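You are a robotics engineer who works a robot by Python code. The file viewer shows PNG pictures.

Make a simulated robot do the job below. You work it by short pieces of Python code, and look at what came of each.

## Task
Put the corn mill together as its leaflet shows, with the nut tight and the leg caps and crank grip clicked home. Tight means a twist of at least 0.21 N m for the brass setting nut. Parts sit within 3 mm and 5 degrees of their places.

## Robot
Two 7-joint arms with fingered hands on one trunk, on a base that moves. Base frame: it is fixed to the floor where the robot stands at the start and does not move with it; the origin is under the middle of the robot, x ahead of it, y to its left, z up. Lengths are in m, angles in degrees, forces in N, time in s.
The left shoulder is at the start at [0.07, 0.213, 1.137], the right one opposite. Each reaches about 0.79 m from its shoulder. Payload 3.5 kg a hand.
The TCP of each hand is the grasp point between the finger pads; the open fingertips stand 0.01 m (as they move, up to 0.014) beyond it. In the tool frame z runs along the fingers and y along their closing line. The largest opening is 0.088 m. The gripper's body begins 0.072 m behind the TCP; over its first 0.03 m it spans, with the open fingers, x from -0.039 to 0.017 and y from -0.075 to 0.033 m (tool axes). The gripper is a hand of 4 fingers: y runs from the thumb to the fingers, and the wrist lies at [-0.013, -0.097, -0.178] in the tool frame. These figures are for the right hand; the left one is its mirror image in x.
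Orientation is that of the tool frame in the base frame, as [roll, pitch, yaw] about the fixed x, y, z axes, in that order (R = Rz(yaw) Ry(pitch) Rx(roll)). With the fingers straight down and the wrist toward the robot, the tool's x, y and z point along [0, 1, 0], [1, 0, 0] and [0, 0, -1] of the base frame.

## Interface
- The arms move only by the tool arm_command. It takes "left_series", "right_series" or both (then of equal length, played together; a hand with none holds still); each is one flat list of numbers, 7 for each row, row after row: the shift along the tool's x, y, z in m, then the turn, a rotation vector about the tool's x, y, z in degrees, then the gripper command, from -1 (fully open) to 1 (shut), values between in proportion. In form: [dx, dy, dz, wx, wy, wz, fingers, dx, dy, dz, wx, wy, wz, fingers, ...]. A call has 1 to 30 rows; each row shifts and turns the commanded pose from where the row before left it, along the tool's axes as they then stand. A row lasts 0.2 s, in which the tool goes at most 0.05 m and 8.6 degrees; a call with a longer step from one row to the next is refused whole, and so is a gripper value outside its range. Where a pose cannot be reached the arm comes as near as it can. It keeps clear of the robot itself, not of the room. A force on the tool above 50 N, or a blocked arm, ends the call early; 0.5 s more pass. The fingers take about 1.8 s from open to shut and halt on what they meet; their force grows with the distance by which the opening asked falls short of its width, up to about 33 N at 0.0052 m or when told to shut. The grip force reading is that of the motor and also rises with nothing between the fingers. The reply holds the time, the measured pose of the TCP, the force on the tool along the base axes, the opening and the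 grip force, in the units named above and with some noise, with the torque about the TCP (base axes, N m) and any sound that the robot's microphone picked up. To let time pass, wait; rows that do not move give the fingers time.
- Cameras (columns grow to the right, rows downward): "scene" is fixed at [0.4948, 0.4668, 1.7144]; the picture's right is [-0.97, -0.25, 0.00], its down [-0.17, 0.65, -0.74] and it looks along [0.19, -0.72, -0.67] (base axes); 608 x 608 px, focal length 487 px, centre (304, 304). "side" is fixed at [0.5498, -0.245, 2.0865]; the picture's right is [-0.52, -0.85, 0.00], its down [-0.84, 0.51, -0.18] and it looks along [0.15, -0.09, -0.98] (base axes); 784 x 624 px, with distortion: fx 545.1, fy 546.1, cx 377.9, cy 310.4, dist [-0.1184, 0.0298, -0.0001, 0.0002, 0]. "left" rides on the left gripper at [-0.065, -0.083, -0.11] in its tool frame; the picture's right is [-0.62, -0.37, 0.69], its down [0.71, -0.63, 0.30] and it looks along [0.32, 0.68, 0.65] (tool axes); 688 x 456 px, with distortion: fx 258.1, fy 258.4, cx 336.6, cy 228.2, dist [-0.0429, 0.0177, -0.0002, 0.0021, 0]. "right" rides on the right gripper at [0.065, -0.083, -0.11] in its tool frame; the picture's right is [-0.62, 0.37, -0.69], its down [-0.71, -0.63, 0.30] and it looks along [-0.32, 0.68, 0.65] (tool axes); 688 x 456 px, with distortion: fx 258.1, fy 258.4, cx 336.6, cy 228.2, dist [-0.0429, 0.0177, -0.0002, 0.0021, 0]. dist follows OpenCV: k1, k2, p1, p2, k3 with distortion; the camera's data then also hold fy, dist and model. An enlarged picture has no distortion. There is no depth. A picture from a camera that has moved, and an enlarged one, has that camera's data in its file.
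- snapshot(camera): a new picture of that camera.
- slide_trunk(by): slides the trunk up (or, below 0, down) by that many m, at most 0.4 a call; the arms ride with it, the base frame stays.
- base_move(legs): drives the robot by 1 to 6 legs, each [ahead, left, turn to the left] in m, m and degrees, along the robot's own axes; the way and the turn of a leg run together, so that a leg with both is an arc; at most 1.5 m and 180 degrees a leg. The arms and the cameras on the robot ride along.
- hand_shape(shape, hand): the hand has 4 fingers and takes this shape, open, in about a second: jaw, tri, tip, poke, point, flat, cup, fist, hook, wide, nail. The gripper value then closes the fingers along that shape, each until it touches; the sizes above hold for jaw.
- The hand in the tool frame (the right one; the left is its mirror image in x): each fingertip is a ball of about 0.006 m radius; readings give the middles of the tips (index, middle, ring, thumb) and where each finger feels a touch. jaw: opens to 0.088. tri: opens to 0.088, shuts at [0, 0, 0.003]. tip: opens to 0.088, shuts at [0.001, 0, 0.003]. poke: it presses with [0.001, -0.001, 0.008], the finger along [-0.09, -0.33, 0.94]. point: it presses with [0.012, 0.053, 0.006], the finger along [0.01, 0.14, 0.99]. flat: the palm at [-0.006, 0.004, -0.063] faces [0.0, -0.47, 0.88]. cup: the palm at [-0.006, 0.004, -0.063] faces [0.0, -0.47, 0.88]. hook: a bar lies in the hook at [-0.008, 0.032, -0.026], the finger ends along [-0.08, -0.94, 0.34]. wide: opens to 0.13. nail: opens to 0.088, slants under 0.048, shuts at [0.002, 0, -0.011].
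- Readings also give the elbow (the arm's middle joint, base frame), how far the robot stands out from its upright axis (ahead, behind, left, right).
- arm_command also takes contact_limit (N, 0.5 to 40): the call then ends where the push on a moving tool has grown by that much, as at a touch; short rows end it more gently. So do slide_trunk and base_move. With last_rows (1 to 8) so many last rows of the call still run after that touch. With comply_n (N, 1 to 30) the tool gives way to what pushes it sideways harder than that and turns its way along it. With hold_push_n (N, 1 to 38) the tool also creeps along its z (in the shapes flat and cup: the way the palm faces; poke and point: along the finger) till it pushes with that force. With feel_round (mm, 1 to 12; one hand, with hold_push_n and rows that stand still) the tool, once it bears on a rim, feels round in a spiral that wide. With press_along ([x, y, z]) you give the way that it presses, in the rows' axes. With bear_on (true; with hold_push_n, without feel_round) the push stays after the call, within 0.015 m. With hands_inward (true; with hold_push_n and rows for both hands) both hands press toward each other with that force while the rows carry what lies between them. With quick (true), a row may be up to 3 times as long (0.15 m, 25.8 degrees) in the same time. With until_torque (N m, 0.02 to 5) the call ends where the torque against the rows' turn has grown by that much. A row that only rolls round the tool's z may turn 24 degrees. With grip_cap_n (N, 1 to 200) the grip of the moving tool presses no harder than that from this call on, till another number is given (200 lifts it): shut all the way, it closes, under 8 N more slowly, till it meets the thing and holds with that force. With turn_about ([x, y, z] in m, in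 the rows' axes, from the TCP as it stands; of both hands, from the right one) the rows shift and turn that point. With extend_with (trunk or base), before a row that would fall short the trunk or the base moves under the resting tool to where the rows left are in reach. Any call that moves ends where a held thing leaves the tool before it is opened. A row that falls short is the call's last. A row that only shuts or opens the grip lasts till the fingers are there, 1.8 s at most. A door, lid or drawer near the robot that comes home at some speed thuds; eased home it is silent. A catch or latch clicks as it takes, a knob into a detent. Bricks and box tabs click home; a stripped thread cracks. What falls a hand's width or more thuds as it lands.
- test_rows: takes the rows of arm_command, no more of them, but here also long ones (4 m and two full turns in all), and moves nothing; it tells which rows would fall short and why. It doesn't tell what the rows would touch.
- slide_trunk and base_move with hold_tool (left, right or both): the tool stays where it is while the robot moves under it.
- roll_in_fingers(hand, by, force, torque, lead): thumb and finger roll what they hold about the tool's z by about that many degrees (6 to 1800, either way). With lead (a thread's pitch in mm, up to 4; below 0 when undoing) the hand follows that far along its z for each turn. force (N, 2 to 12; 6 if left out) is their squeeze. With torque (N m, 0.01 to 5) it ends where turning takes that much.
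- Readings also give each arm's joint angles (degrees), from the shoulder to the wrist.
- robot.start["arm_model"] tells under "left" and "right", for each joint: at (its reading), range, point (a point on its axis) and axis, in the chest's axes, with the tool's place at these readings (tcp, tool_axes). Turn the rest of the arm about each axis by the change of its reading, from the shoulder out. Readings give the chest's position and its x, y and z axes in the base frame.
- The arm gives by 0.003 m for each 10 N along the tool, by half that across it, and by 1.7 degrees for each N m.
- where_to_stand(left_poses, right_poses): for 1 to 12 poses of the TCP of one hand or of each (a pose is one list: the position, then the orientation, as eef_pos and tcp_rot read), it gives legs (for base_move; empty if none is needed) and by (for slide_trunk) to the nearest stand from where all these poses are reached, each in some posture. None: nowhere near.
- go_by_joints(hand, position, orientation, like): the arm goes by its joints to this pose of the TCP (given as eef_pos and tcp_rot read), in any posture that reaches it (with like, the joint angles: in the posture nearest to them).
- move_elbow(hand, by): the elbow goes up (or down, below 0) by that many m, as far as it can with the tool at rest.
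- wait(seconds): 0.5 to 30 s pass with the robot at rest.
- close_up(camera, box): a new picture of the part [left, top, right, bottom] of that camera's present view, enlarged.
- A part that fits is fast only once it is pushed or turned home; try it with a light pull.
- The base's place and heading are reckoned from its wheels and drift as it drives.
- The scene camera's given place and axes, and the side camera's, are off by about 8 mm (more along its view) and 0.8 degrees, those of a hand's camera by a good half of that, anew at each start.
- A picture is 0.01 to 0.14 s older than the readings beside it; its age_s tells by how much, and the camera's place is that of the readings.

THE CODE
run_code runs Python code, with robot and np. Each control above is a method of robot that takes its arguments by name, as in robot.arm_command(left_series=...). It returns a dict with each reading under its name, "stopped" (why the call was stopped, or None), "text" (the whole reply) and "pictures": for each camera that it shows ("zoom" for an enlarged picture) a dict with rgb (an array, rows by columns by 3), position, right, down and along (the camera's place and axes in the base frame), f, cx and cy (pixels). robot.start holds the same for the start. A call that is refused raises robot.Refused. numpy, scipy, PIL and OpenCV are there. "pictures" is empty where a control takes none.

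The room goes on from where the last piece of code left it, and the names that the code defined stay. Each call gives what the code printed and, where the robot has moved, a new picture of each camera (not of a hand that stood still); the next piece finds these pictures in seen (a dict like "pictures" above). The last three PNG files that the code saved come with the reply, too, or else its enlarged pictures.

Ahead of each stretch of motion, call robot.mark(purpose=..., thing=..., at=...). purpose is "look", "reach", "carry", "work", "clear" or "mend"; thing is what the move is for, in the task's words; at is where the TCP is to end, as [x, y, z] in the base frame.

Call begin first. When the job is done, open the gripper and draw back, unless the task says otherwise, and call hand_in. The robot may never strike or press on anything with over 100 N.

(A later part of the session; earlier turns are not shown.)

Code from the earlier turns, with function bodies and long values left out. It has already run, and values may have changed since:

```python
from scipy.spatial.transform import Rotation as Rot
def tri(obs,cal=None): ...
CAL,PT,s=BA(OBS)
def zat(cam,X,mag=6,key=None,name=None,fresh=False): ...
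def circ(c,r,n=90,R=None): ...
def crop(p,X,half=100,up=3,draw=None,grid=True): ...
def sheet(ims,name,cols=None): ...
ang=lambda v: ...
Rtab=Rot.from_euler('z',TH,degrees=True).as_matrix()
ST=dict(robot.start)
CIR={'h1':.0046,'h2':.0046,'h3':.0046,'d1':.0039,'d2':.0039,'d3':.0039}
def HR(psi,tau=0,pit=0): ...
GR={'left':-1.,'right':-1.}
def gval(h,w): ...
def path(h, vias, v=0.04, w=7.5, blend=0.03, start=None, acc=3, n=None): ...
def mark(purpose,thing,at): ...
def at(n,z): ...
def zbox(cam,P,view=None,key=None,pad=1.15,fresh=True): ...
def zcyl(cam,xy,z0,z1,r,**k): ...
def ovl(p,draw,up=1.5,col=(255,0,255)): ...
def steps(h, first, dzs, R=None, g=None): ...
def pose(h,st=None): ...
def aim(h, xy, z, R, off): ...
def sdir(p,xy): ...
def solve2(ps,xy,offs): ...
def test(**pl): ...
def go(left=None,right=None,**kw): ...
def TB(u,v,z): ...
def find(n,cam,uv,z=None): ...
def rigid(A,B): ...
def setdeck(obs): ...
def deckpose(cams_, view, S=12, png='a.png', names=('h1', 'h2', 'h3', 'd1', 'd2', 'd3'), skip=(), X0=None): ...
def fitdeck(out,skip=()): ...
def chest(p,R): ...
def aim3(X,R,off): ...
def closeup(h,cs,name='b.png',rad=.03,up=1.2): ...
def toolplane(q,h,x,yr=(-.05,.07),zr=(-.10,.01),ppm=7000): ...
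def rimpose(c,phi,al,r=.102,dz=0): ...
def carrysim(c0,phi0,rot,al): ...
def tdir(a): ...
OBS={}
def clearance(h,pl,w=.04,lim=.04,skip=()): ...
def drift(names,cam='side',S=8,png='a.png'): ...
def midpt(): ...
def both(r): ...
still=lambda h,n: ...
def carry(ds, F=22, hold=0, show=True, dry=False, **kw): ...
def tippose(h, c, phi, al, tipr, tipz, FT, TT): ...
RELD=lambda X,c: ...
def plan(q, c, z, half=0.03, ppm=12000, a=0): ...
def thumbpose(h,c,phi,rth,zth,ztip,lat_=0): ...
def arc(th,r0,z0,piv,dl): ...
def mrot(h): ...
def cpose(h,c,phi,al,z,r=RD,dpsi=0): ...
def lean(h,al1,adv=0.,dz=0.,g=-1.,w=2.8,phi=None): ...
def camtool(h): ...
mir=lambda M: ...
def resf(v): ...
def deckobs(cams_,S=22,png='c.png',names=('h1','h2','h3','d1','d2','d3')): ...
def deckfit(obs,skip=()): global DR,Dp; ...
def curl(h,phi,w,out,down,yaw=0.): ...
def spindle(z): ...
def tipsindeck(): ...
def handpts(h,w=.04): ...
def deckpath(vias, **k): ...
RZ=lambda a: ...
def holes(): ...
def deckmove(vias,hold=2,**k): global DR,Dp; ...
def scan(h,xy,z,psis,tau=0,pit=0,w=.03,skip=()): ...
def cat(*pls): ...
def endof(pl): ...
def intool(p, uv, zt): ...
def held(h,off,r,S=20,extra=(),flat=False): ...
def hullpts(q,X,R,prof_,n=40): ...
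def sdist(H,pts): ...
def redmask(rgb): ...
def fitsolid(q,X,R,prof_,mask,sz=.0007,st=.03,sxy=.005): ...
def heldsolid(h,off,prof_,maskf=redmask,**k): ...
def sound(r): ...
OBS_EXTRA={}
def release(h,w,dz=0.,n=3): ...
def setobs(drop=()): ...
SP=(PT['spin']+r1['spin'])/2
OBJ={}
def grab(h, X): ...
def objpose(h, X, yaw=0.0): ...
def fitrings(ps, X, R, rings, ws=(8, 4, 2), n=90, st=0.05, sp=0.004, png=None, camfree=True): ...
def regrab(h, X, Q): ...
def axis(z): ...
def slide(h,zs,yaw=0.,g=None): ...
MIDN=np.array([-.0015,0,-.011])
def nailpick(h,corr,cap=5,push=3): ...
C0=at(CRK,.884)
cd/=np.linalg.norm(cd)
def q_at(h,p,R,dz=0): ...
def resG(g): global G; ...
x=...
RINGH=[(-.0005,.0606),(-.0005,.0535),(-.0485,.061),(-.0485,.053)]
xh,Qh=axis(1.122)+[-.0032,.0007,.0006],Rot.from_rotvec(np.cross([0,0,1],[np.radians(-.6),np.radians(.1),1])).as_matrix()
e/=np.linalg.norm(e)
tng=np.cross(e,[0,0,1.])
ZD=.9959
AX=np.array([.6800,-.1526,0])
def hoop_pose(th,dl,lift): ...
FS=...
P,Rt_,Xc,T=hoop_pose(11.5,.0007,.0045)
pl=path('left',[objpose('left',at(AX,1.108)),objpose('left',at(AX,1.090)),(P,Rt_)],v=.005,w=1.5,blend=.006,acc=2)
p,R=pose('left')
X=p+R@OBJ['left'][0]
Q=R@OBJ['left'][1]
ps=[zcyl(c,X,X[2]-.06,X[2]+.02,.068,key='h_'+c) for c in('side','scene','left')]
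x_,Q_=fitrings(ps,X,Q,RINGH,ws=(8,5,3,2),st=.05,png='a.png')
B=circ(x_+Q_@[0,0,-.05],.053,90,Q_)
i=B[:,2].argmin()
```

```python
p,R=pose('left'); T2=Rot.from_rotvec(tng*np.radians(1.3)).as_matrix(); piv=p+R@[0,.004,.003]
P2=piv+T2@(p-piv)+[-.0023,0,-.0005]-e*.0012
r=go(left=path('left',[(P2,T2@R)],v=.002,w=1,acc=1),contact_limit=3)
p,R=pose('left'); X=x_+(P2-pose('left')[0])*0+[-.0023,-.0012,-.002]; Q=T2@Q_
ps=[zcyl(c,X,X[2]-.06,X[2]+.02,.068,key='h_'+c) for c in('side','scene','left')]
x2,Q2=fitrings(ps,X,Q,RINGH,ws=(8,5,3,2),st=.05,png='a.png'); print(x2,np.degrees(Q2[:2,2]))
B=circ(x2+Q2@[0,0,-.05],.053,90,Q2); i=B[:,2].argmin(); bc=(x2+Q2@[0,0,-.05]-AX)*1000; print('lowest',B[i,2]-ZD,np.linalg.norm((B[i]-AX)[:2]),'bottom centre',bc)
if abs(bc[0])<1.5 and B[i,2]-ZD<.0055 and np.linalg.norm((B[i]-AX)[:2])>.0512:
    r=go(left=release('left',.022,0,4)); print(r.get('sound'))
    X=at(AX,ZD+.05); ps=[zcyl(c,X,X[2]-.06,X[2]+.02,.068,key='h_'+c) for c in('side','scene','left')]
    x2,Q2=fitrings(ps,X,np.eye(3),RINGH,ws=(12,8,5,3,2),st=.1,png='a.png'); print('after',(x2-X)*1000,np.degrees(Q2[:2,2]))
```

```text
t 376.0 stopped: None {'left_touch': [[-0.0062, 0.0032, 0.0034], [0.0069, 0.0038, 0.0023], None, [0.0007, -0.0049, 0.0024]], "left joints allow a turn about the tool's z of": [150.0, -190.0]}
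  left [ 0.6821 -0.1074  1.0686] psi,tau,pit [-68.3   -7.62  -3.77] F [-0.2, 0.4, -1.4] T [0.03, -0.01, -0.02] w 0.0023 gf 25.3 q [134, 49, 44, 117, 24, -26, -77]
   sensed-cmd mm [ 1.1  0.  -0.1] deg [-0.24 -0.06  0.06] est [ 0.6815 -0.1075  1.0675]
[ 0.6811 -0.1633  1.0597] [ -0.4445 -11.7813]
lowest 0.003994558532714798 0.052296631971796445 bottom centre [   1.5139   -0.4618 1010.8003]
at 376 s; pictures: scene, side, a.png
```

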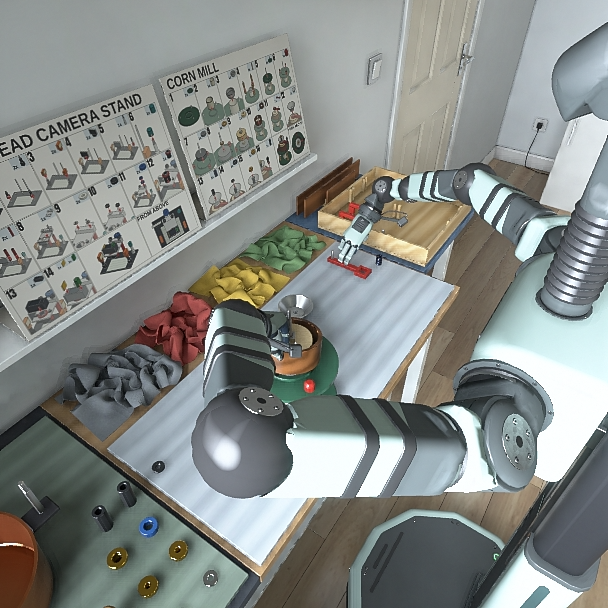

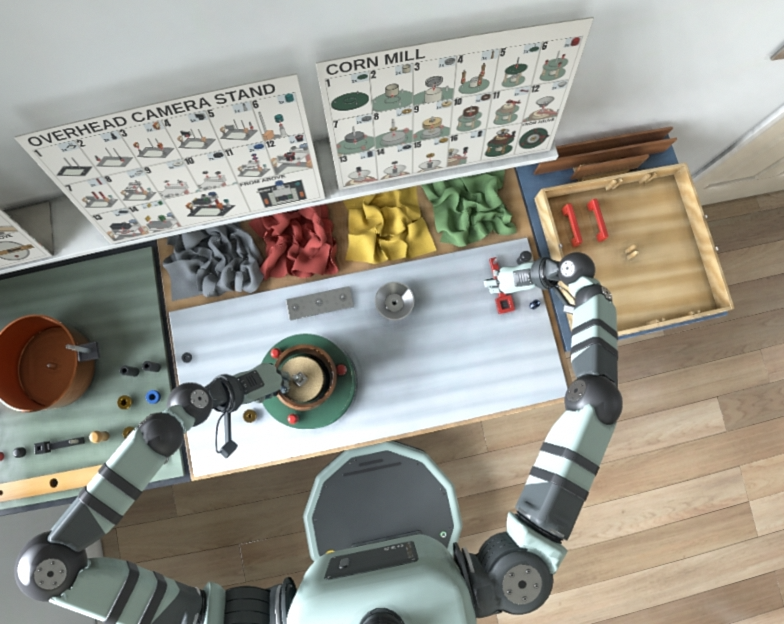

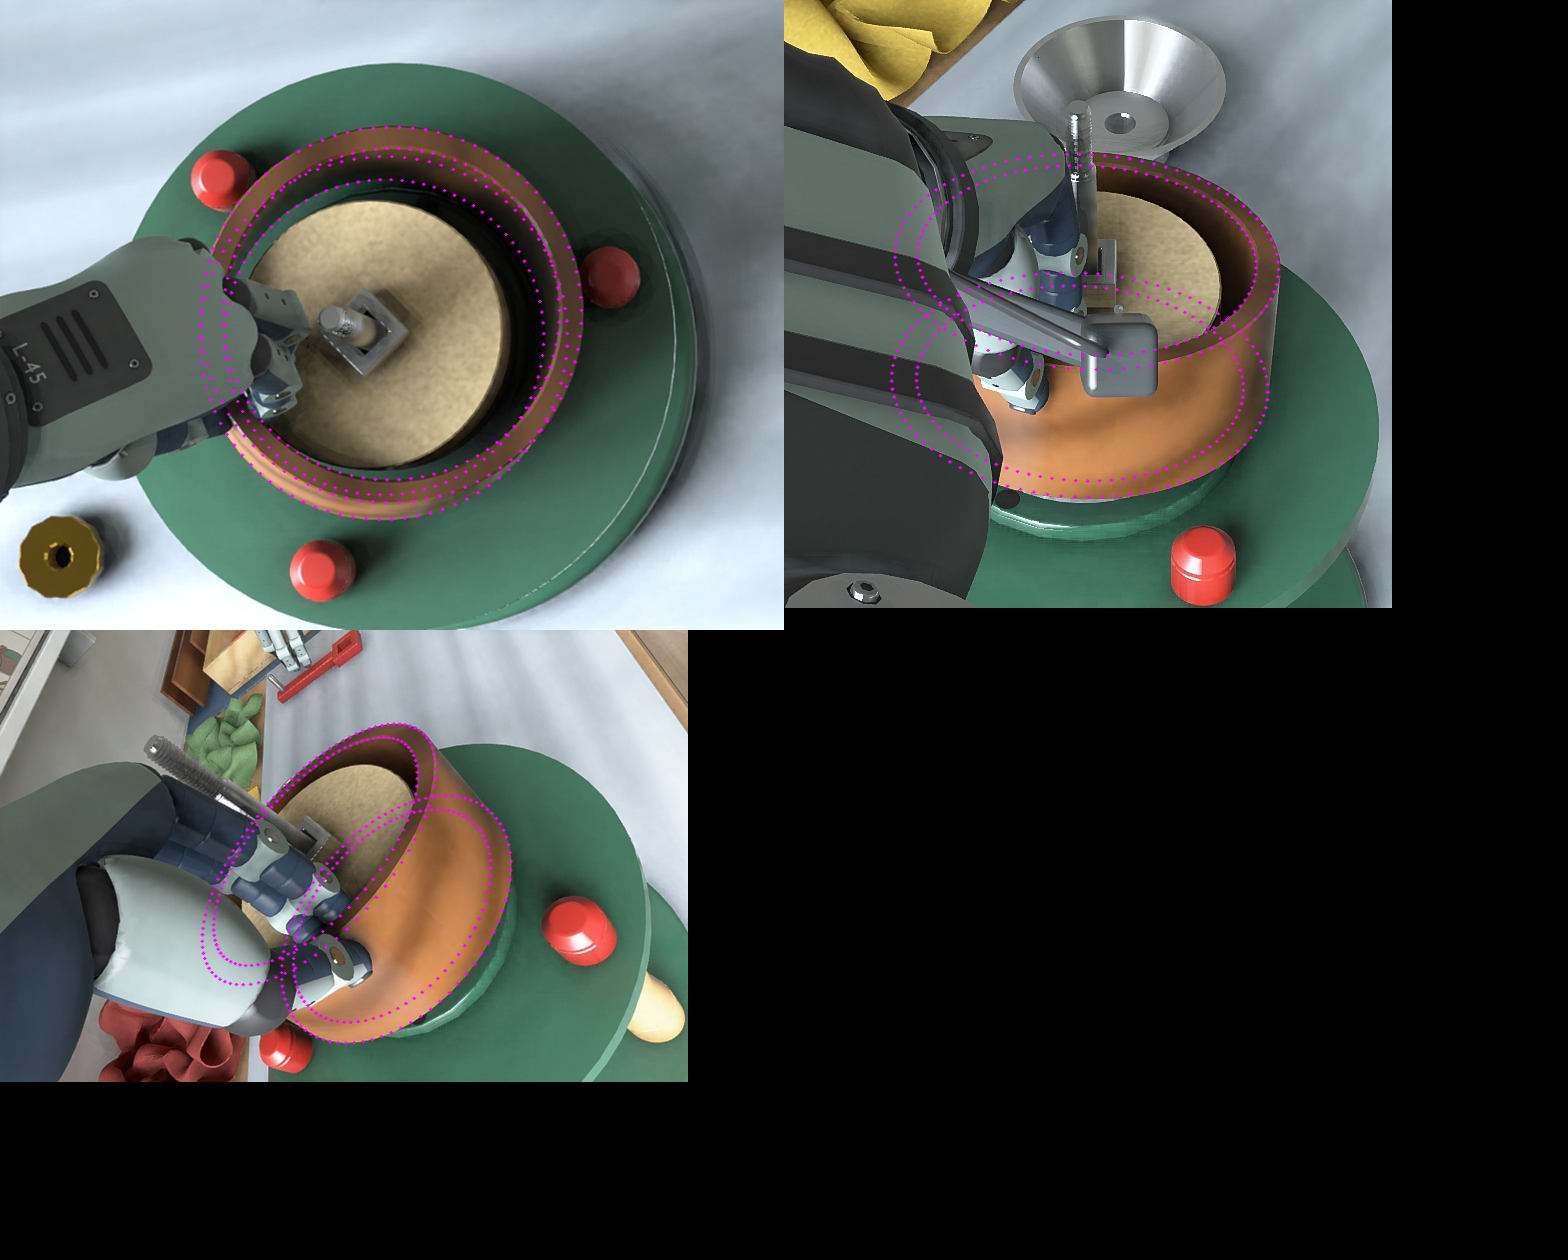

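```python
p,R=pose('left'); p1=p+[-.001,0,0]; g=gval('left',.020)
r=go(left=([(p1,R,GR['left']),(p1,R,g),(p1+[0,0,.0005],R,g),(p1+[0,0,.001],R,g),(p1+[0,0,.001],R,g)],(p,R))); print(r.get('sound'))
X=at(AX,ZD+.05); ps=[zcyl(c,X,X[2]-.06,X[2]+.02,.068,key='h_'+c) for c in('side','scene','left')]
x2,Q2=fitrings(ps,X,np.eye(3),RINGH,ws=(12,8,5,3,2),st=.1,png='a.png'); print('after',(x2-X)*1000,np.degrees(Q2[:2,2]))
```

```text
t 377.9 stopped: None {"left joints allow a turn about the tool's z of": [150.0, -190.0]}
  left [ 0.6798 -0.1062  1.0684] psi,tau,pit [-68.31  -7.62  -3.67] F [-0.4, -0.3, -0.1] T [-0.03, -0.02, 0.0] w 0.0218 gf 0.1 q [135, 49, 44, 118, 24, -25, -76]
   sensed-cmd mm [ 0.2  0.6 -0.5] deg [-0.13 -0.07  0.03] est [ 0.6805 -0.1074  1.0684]
None
after [ 1.9711 -1.3559  2.7884] [ 3.2063 -4.4534]
at 378 s; pictures: scene, left, side, a.png
```

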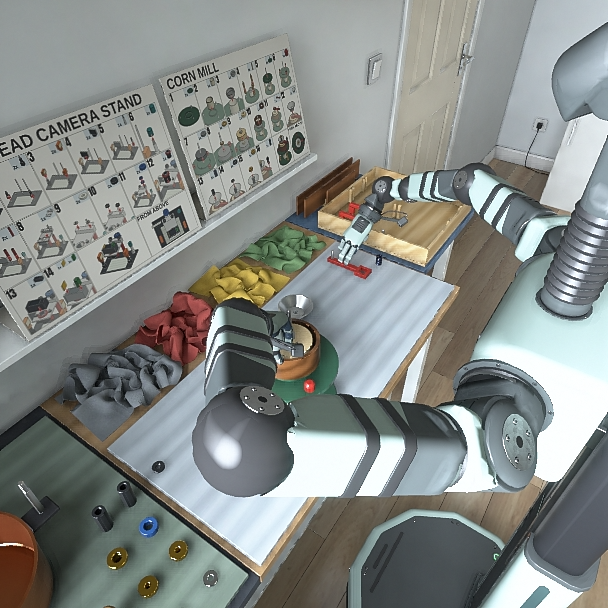

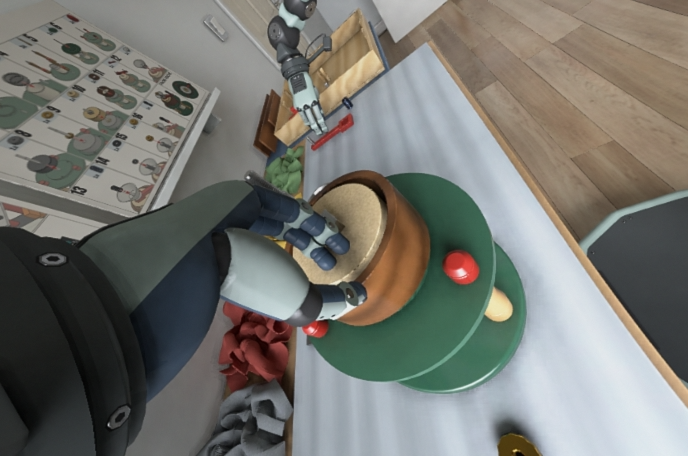

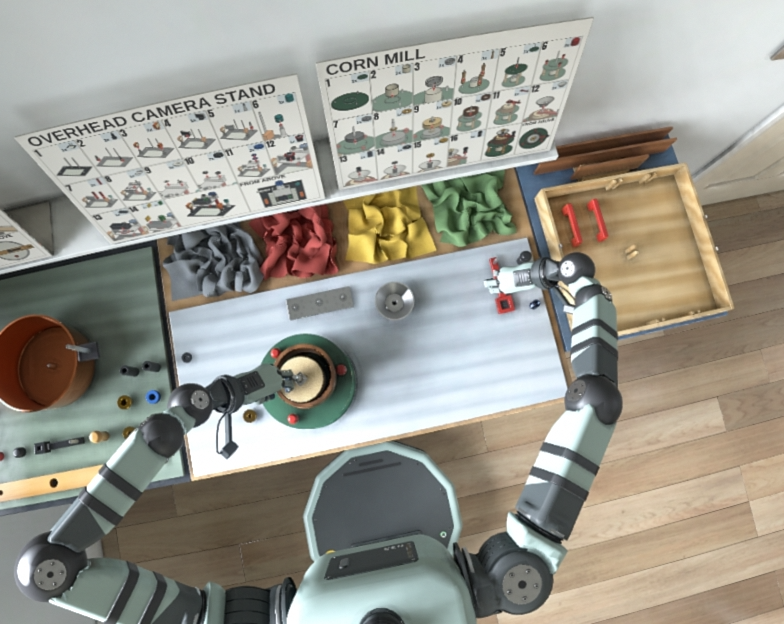

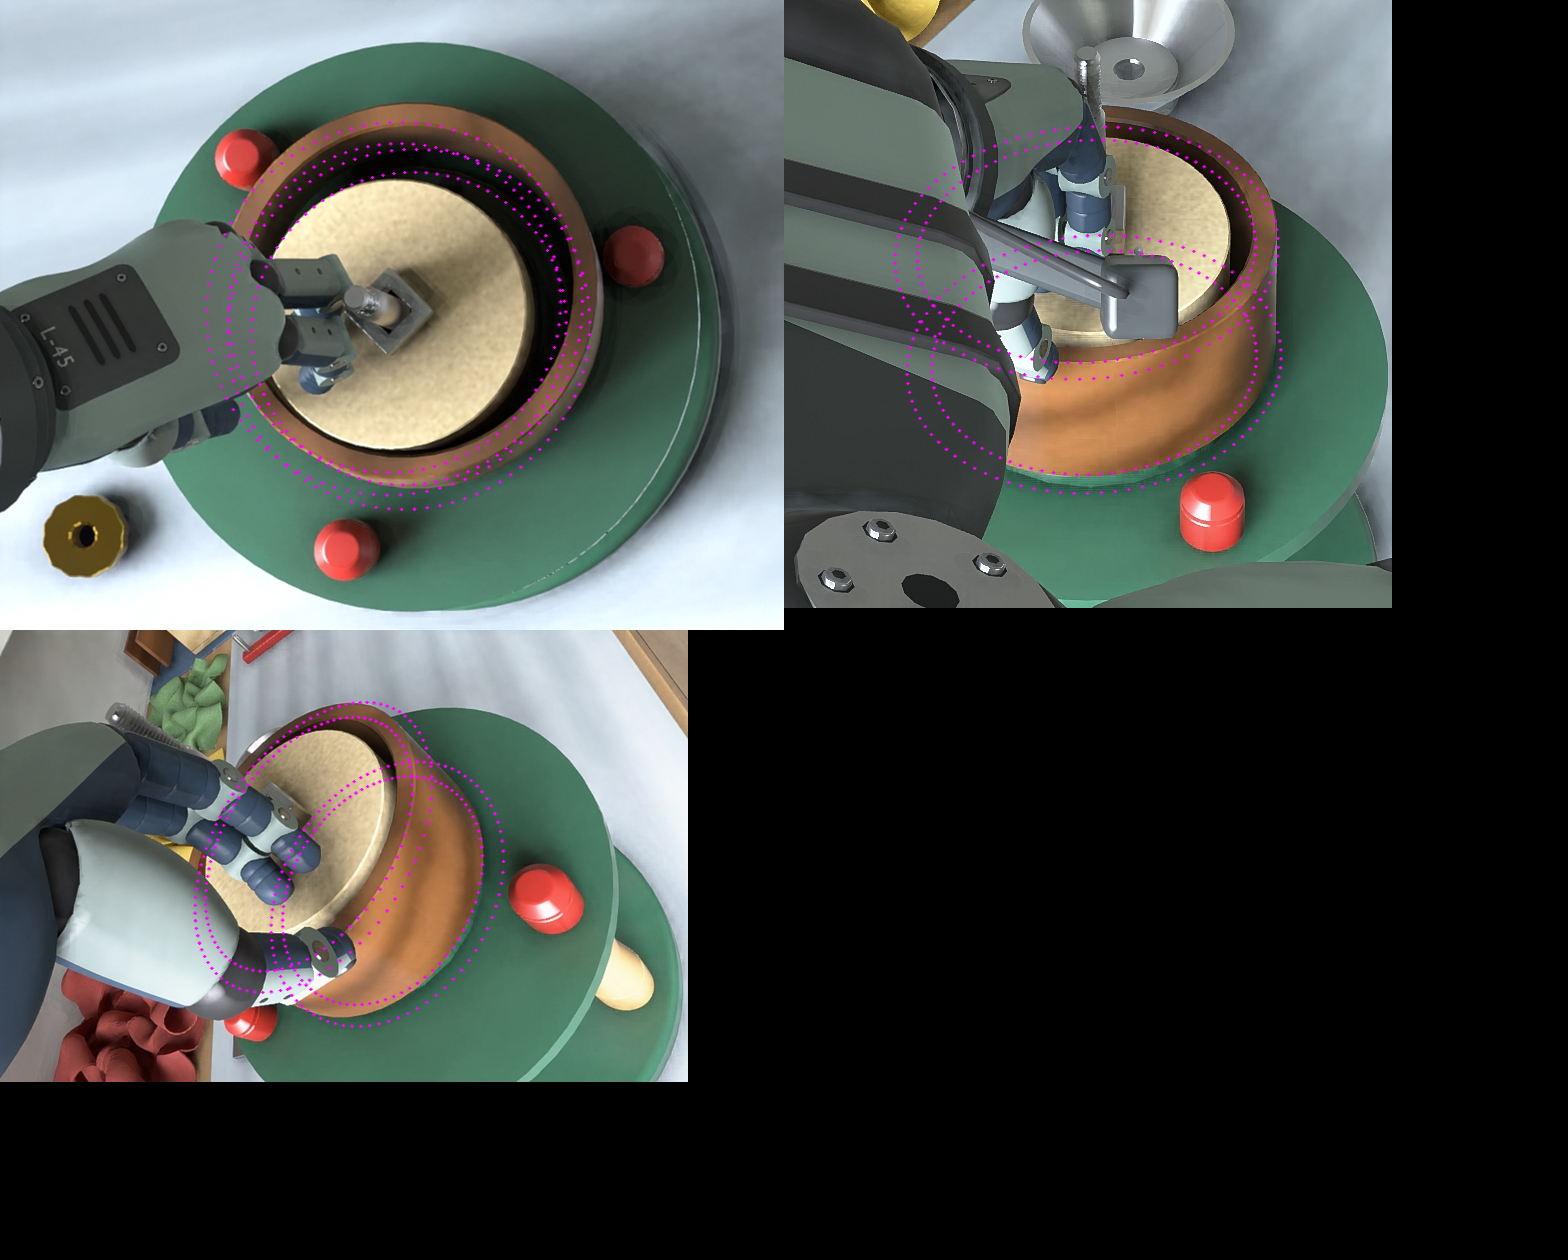

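```python
X1=tri([(ps[0],(413,296)),(ps[1],(304,235))]); print((X1-X)*1000)
Qi=Rot.from_rotvec(np.cross([0,0,1],[.04,-.05,1])).as_matrix()
x2,Q2=fitrings(ps,X1,Qi,RINGH,ws=(12,8,5,3,2),st=.1,png='a.png'); print('after',(x2-X)*1000,np.degrees(Q2[:2,2]),'bottom',(x2+Q2@[0,0,-.05]-at(AX,ZD))*1000)
```

```text
[ 2.3735 -7.6493  0.5936]
after [ 4.5054 -7.805   2.9907] [ 1.9149 -2.8545] bottom [ 2.8343 -5.314   3.0807]
at 378 s; pictures: a.png
```

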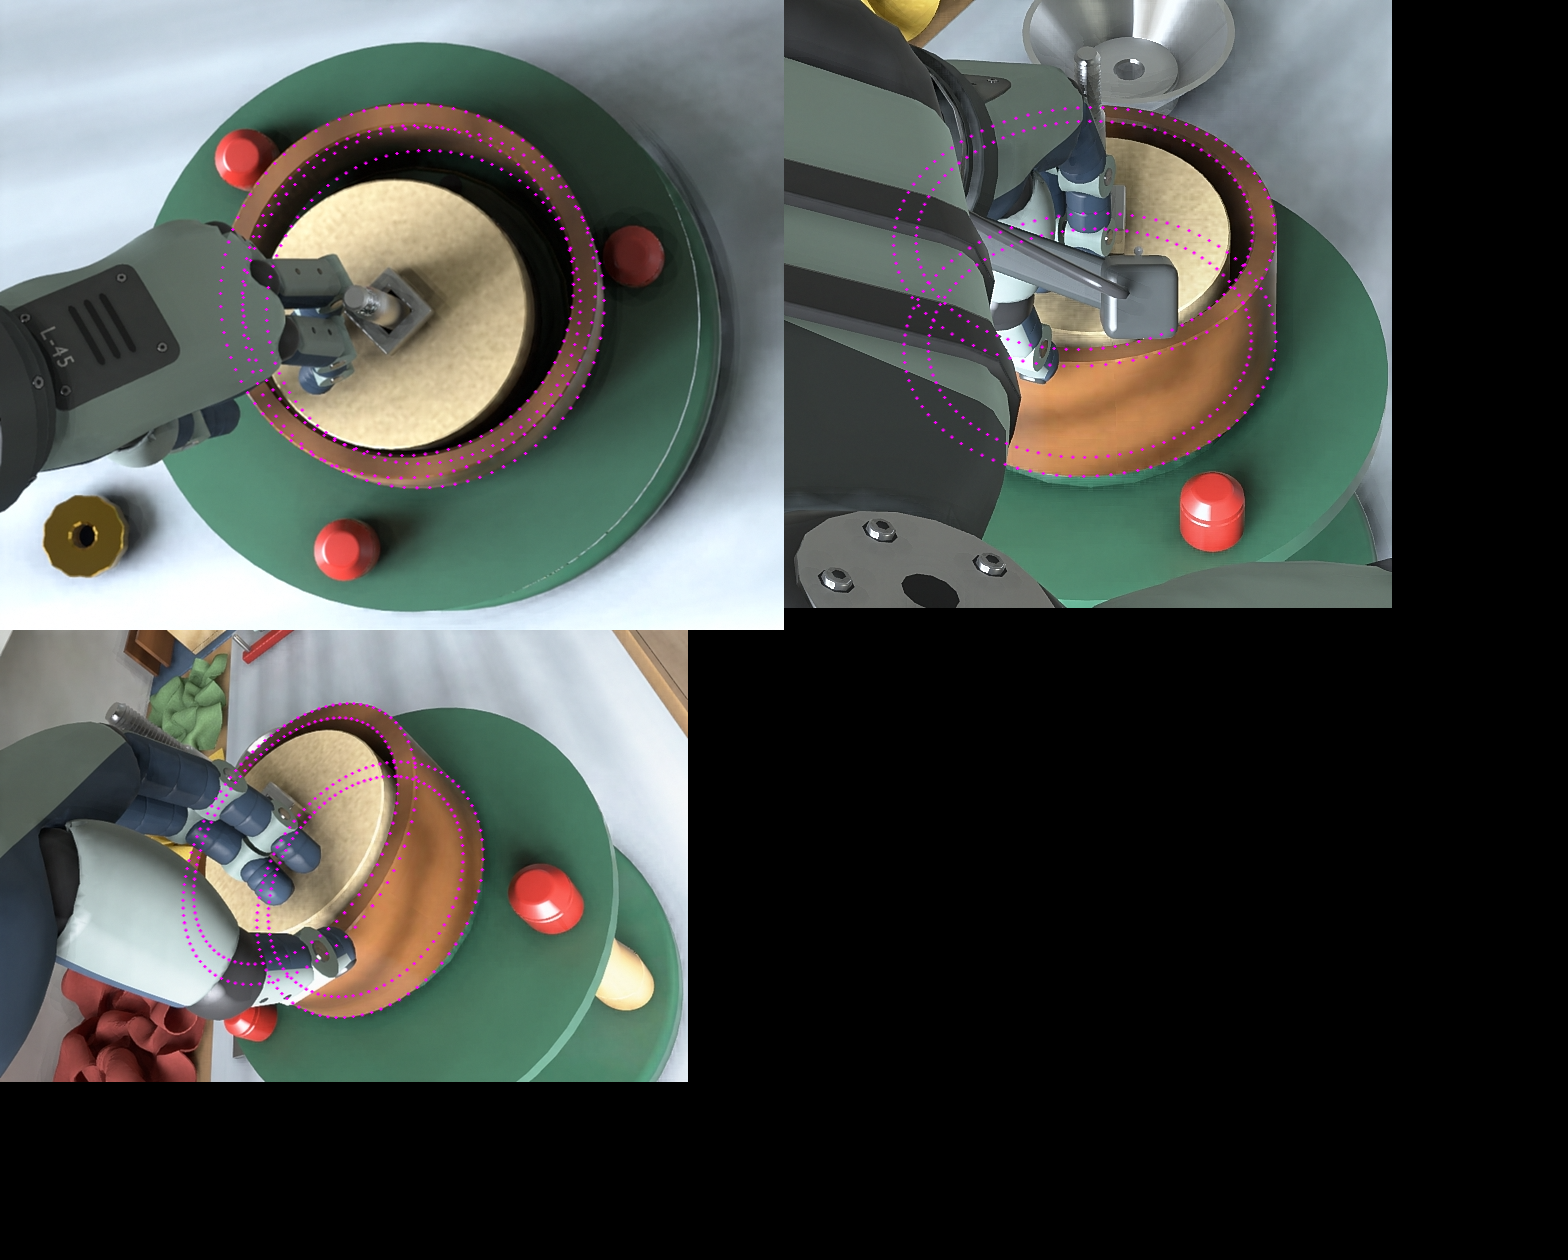

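```python
print(ST['left_fingertips'])
bd=lambda a:np.array([np.cos(np.radians(a)),np.sin(np.radians(a)),0.])
RM=HR(-66,0,-28); THB=np.array([.0002,-.0142,.0018]); Tc=AX+bd(108)*.0505
mark('mend','hoop',aim3(at(Tc,1.058)+bd(118)*.006,RM,THB))
pl=path('left',[(aim3(at(Tc,1.0635),RM,THB),RM,gval('left',.016))],v=.02,w=6,acc=2)
for P_,R_,g_ in pl[0]:
    w_=(1-g_)/2*.088; pts=P_+np.array([[0,-w_/2-.006,.002],[.008,w_/2+.006,.0033],[.012,.037+w_*.3,-.028]])@R_.T; print((np.linalg.norm((pts-AX)[:,:2],axis=1)*1000).round(1),pts[:,2].round(4))
r=go(left=pl); print(r['left_fingertips'])
p,R=pose('left'); tc=p+R@r['left_fingertips'][3]; print(tc,np.linalg.norm((tc-AX)[:2]))
qs=[zat(c,Tc+[0,0,1.058],6 if c!='left' else 3.5,'m_'+c,fresh=True) for c in('side','scene','left')]
sheet([ovl(q,[(tc[None],(0,255,0)),circ(at(AX,1.0575),.0425,120)],.95) for q in qs],'a.png',2)
```

```text
[[-0.0073, 0.0161, 0.0031], [0.0073, 0.0162, 0.0036], [0.0213, -0.0059, -0.0459], [0.0004, -0.0172, 0.0021]]
[59.9 29.4 16.8] [1.0651 1.0661 1.0994]
[57.5 27.5 14.1] [1.0645 1.0683 1.1037]
[55.3 25.9 12. ] [1.0641 1.0704 1.1077]
[53.1 24.7 11.3] [1.0637 1.0725 1.1113]
[51.2 24.  12.4] [1.0635 1.0745 1.1146]
[50.3 23.8 13.6] [1.0634 1.0754 1.1161]
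t 379.6 stopped: None {"left joints allow a turn about the tool's z of": [140.0, -40.0]}
  left [ 0.6655 -0.1151  1.073 ] psi,tau,pit [-66.25  -0.11 -28.1 ] F [1.3, 0.5, 0.2] T [0.02, 0.04, 0.02] w 0.0144 gf 0.0 q [129, 68, 41, 131, 7, -9, -91]
   sensed-cmd mm [0.9 1.1 1.5] deg [-0.15  0.16 -0.27] est [ 0.6654 -0.1159  1.0722]
[[-0.0069, 0.0143, 0.0035], [0.0081, 0.0138, 0.0045], [0.0213, -0.0059, -0.0459], [0.0003, -0.0136, 0.0028]]
[ 0.6649 -0.1052  1.0633] 0.049724446927514716
at 380 s; pictures: scene, left, side, a.png
```

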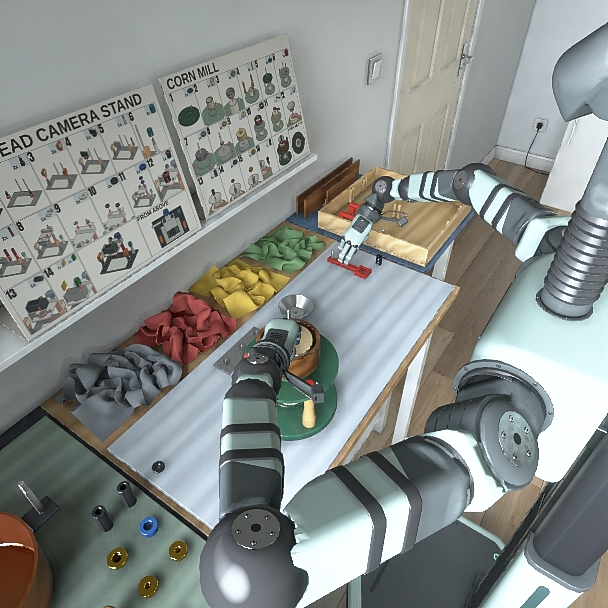

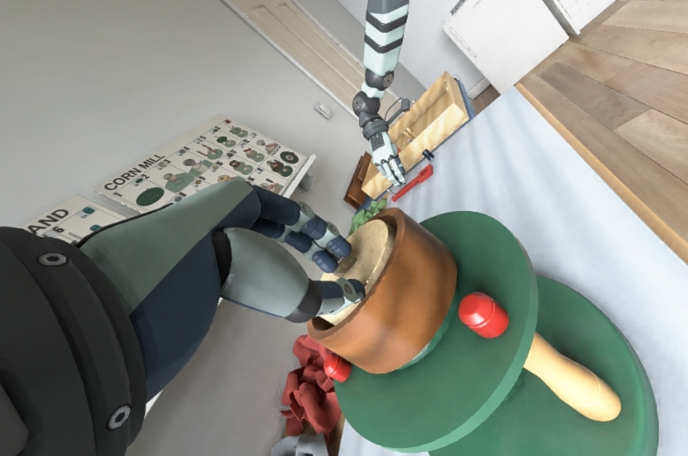

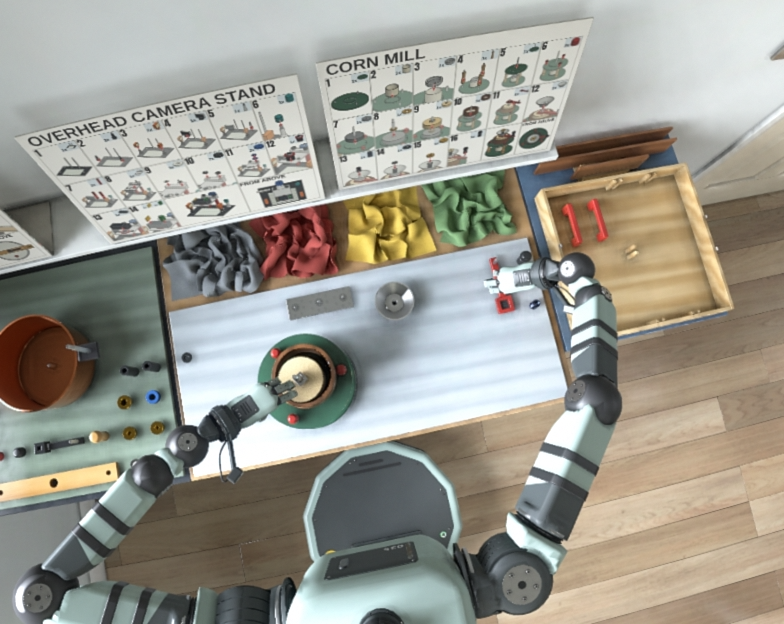

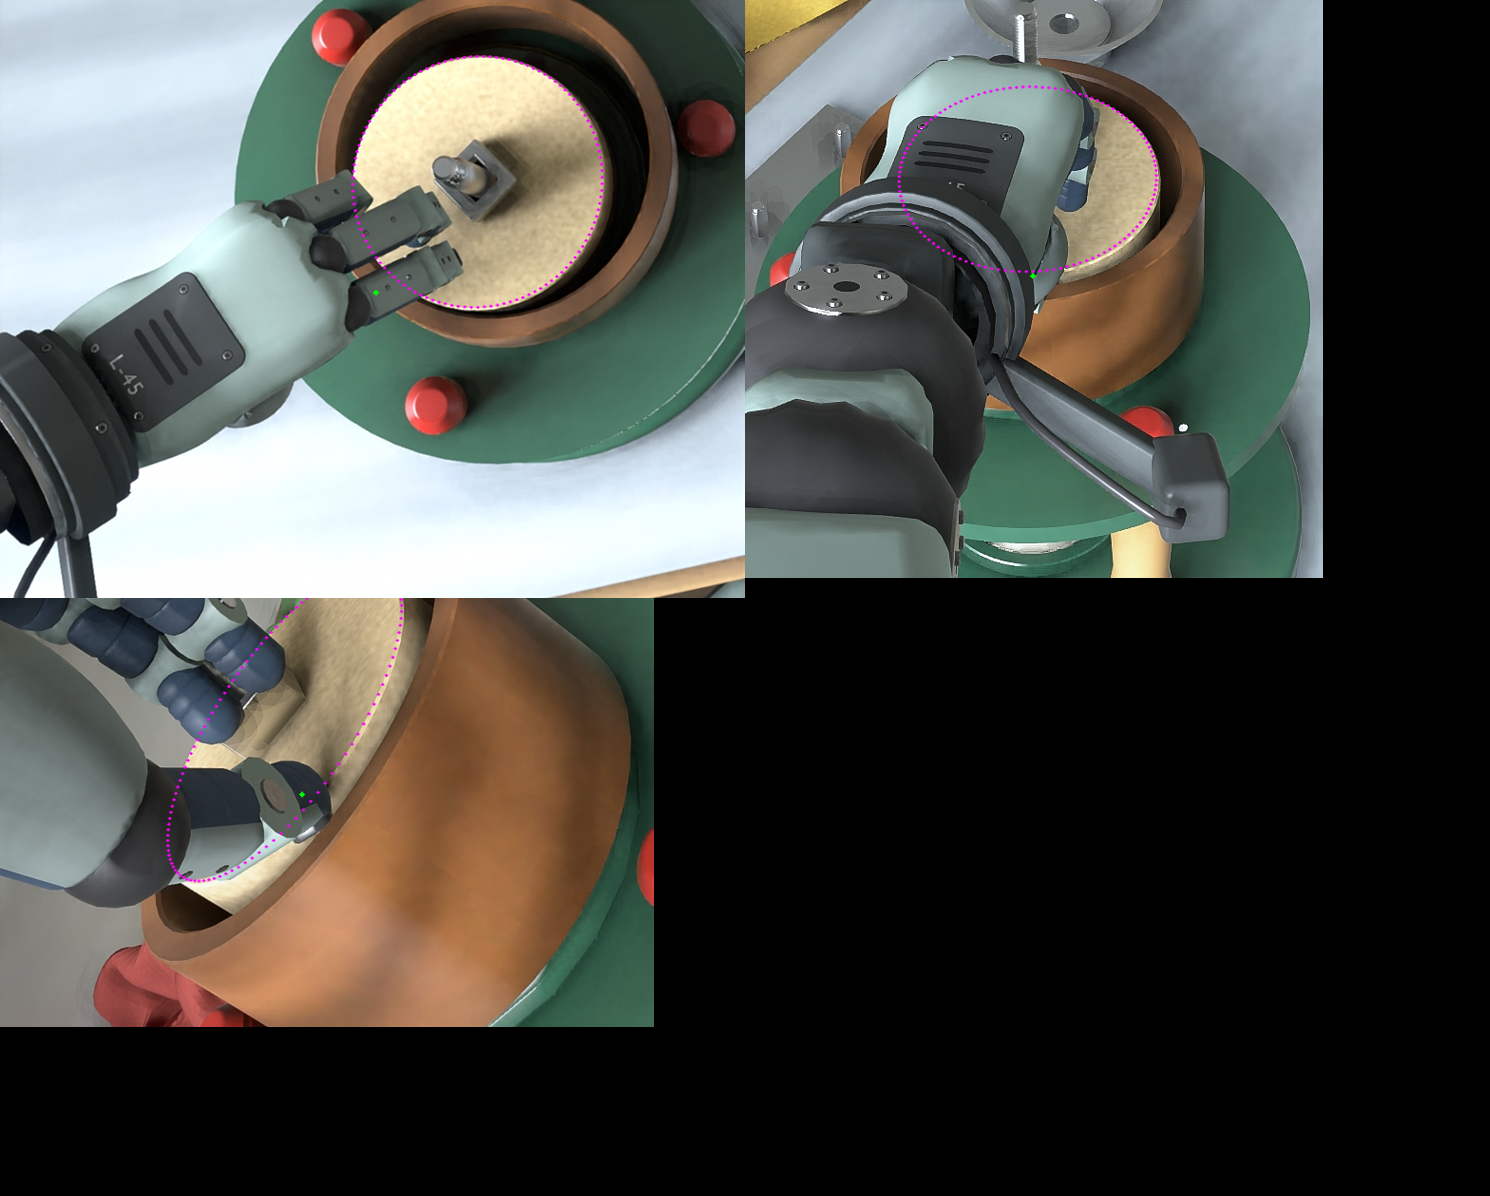

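```python
p,R=pose('left')
r=go(left=steps('left',p+bd(108)*.0005-[0,0,.002],[.0015,.0015,.001,.001,.001,.001,.001]),contact_limit=2)
p,R=pose('left'); tc=p+R@r['left_fingertips'][3]; print(tc,np.linalg.norm((tc-AX)[:2]))
tch=r.get('left_touch')
if tch and tch[3]:
    cp=p+R@tch[3]; print('touch',cp,np.linalg.norm((cp-AX)[:2]))
    if cp[2]<1.0555:
        P_=[p+bd(118)*d_-[0,0,z_] for d_,z_ in[(.001,.0006),(.0025,.0009),(.004,.001),(.0055,.001),(.007,.001)]]
        r=go(left=([(a,R,GR['left']) for a in P_],(p,R)))
X=at(AX,ZD+.05); ps=[zcyl(c,X,X[2]-.06,X[2]+.02,.068,key='h_'+c) for c in('side','scene','left')]
x3,Q3=fitrings(ps,X,np.eye(3),RINGH,ws=(12,8,5,3,2),st=.1,png='a.png'); print('after',(x3-X)*1000,np.degrees(Q3[:2,2]))
```

```text
t 380.9 stopped: stopped in row 4 (left hand): the force on the tool changed by as much as was asked; the commanded pose now lies on the row's line, as far along as the tool got {'left_touch': [None, None, None, [-0.0027, -0.0169, 0.0101]], "left joints allow a turn about the tool's z of": [140.0, -40.0]}
  left [ 0.6649 -0.1145  1.0704] psi,tau,pit [-66.25  -0.11 -28.  ] F [0.6, -1.0, 1.8] T [0.0, 0.01, -0.05] w 0.0153 gf 0.1 q [128, 68, 41, 131, 6, -9, -92]
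   sensed-cmd mm [-0.1 -0.2  7.8] deg [ 0.03  0.13 -0.22] est [ 0.6651 -0.1155  1.07  ]
[ 0.6636 -0.1038  1.0618] 0.051494471487590114
touch [ 0.6617 -0.1056  1.0531] 0.0504542681883876
t 382.2 stopped: None {"left joints allow a turn about the tool's z of": [130.0, -40.0]}
  left [ 0.6626 -0.1075  1.069 ] psi,tau,pit [-66.25  -0.11 -28.2 ] F [1.0, 0.4, -1.1] T [-0.01, -0.03, -0.01] w 0.0137 gf 0.0 q [129, 70, 40, 132, 7, -9, -93]
   sensed-cmd mm [ 0.6  1.3 -0.4] deg [-0.13  0.09 -0.09] est [ 0.662  -0.109   1.0689]
after [1.4097 0.3581 0.3407] [0.311 0.619]
at 382 s; pictures: scene, left, side, a.png
```

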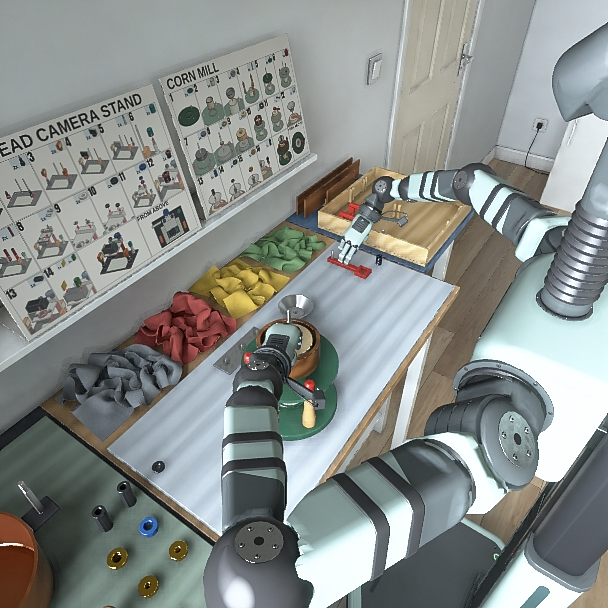

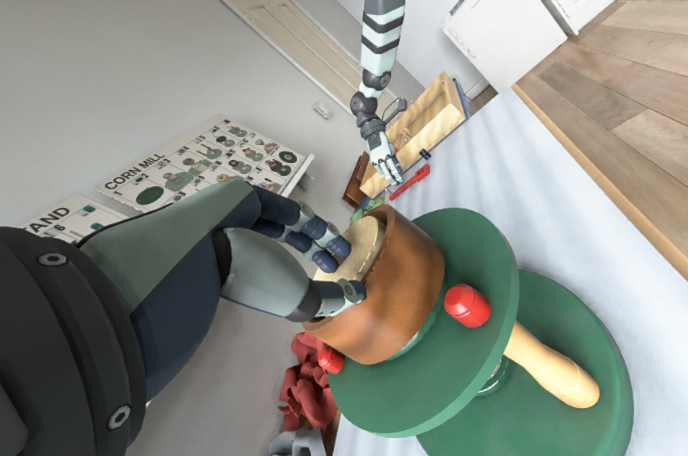

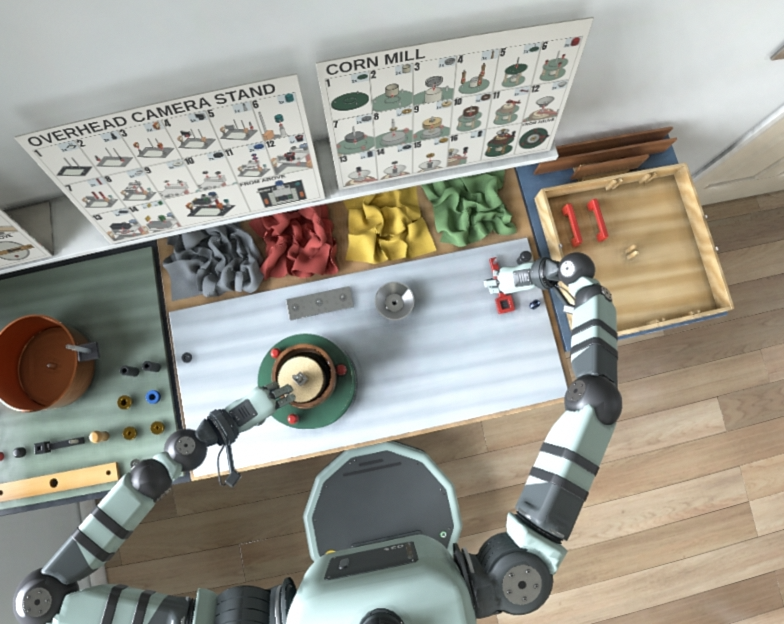

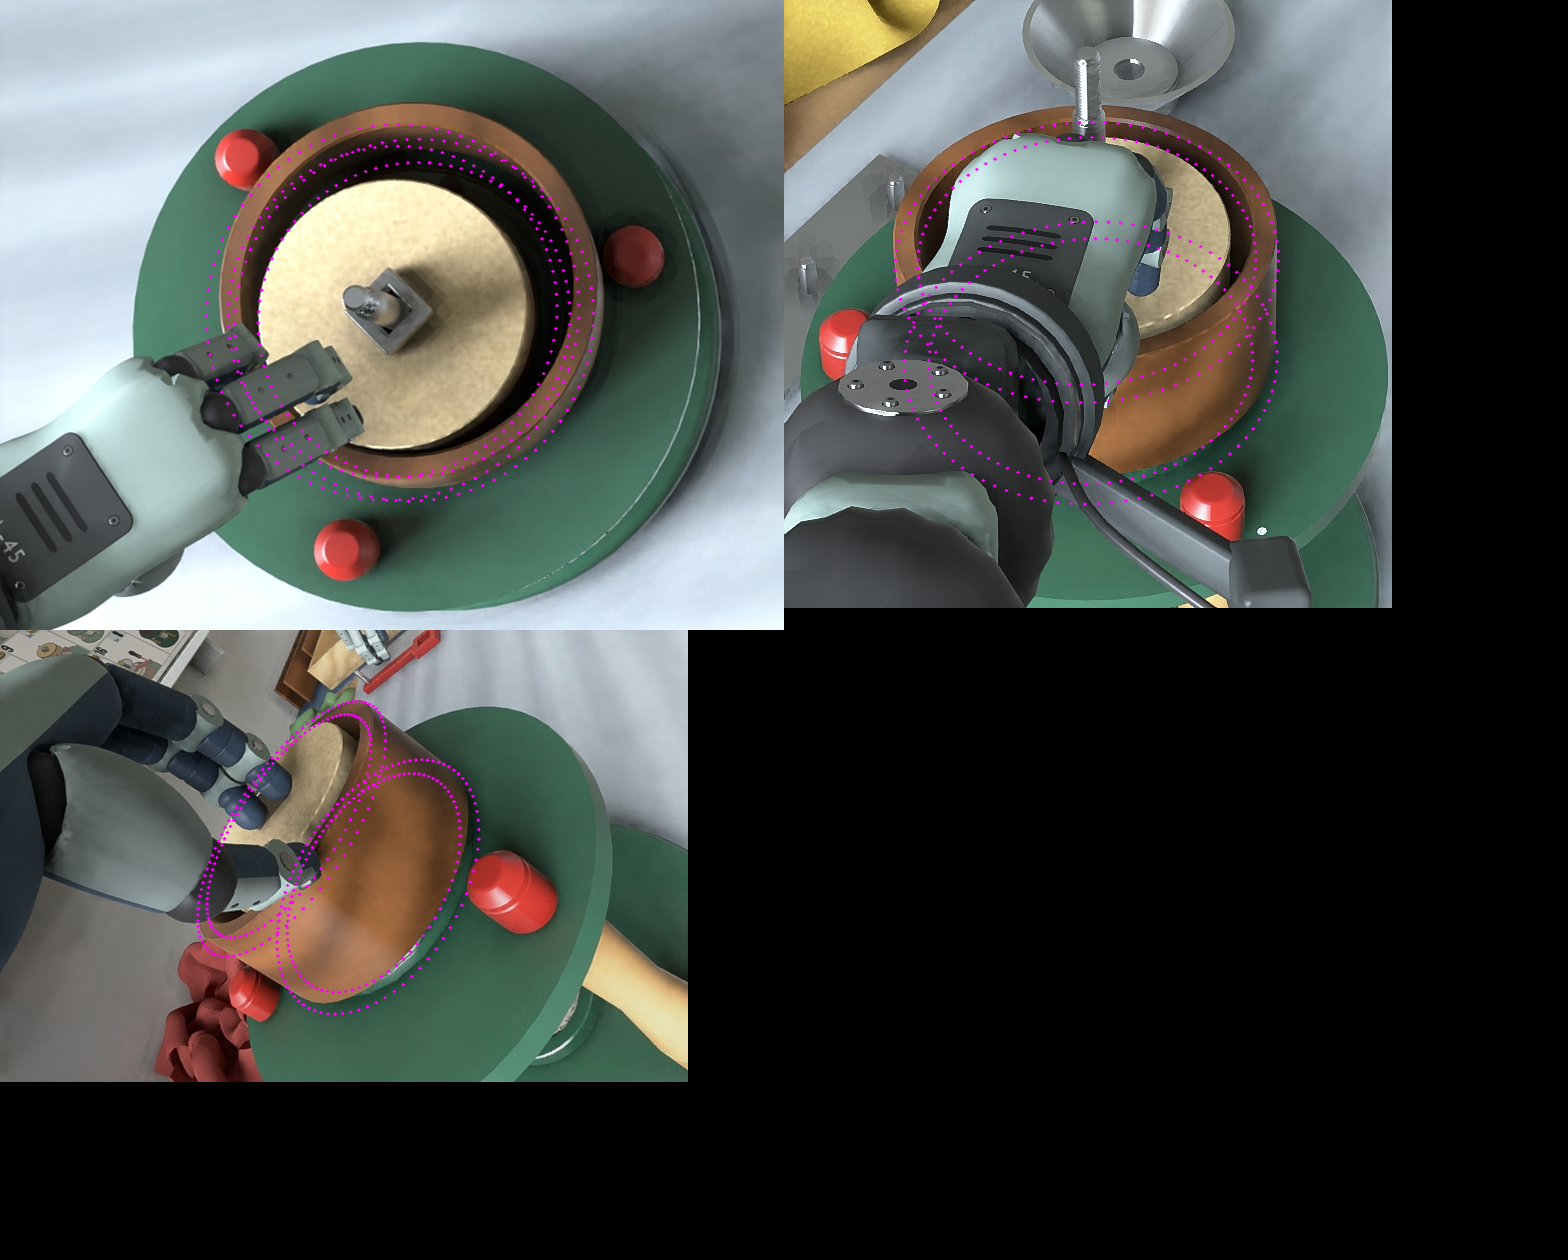

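```python
OBS_EXTRA['hoopm']=(SP[:2]+[.003,-.005],.064,1.053); setobs(); OBS.pop('runner',None); OBS.pop('hoop',None)
for psi in(-60,-45,-30,-15,0,15):
    print(psi,q_at('left',at('kwashO',.866),HR(psi)),q_at('left',at('nut',.88),HR(psi)),q_at('left',at(SP,1.13),HR(psi)))
print(PT['kwashO'],CIR['kwashO'],Rtab.T@PT['kwashO'],MIDN)
```

```text
-60 [97, 46, 35, 62, 5, -41, -102] [115, 61, 29, 118, 14, -2, -103] [142, 37, 51, 117, 30, -20, -60]
-45 [100, 50, 35, 72, 6, -26, -92] [115, 63, 29, 123, 13, 12, -92] [145, 35, 52, 121, 35, -11, -43]
-30 [103, 52, 34, 80, 8, -12, -80] [113, 62, 29, 128, 14, 26, -78] [147, 30, 52, 124, 41, -4, -25]
-15 [105, 52, 33, 86, 11, 2, -67] [112, 57, 30, 131, 18, 39, -59] [149, 23, 53, 125, 48, -2, -6]
0 [106, 50, 34, 90, 18, 14, -52] [111, 47, 33, 133, 33, 49, -26] [150, 16, 55, 124, 55, -4, 12]
15 [105, 47, 38, 91, 29, 22, -34] [109, 32, 37, 132, 57, 49, 18] [150, 9, 56, 120, 62, -9, 27]
[0.8793 0.063  0.8762] 0.012012437312108555 [0.8066 0.3557 0.8762] [-0.0015  0.     -0.011 ]
at 382 s; pictures: none, as the robot has not moved
```

```python
p,R=pose('left'); RK=HR(-45); hovK=at('kwashO',.905)
pl=path('left',[(p+bd(108)*.035+[0,0,.03],R),(at('kwashO',1.0)+[-.06,-.02,0],HR(-52,0,-8)),(hovK,RK)],v=.04,blend=.05)
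print(len(pl[0]),clearance('left',pl,w=.016))
mark('clear','hoop',hovK)
r=go(left=pl)
def crank_pts(X,Q,n=12):
    L=[]; seg=lambda a,b:[np.array(a)+(np.array(b)-np.array(a))*t for t in np.linspace(.08,.92,n)]
    for s in(.0185,.0105):
        c=[(s,s,0),(-s,s,0),(-s,-s,0),(s,-s,0)]
        for i in range(4): L+=seg(c[i],c[(i+1)%4])
    for y in(.0075,-.0075): L+=seg((.02,y,0),(.065,y,0))+seg((.065,y,0),(.112,y,0))
    L+=seg((.112,.0075,0),(.112,-.0075,0))[::2]
    return X+np.array(L)@Q.T
QC=RZ(-19.5); q=zbox('right',crank_pts(C0,QC)[:96],key='c_right',pad=1.8); q2=zat('side',C0,6,'c_side',fresh=True)
sheet([ovl(q,[crank_pts(C0,QC)],1.3),crop(q2,C0+cd*.02,150,2,[crank_pts(C0,QC)])],'a.png',2)
```

```text
12 {'spin': (0.02, 0, 4), 'stack': (0.008, 0, 4), 'sq': (0.011, 0, 4), 'hoopm': (-0.0, 0, 8)}
t 385.0 stopped: None {"left joints allow a turn about the tool's z of": [60.0, -150.0]}
  left [0.8798 0.0615 0.9058] psi,tau,pit [-45.2  -0.2  -0.2] F [-0.8, 0.0, -0.1] T [0.02, -0.03, 0.0] w 0.0134 gf 0.1 q [108, 52, 34, 77, 12, -27, -93]
   sensed-cmd mm [ 1.  -1.   0.2] deg [-0.25  0.09 -0.14] est [0.8799 0.0624 0.9051]
at 385 s; pictures: scene, left, side, a.png
```

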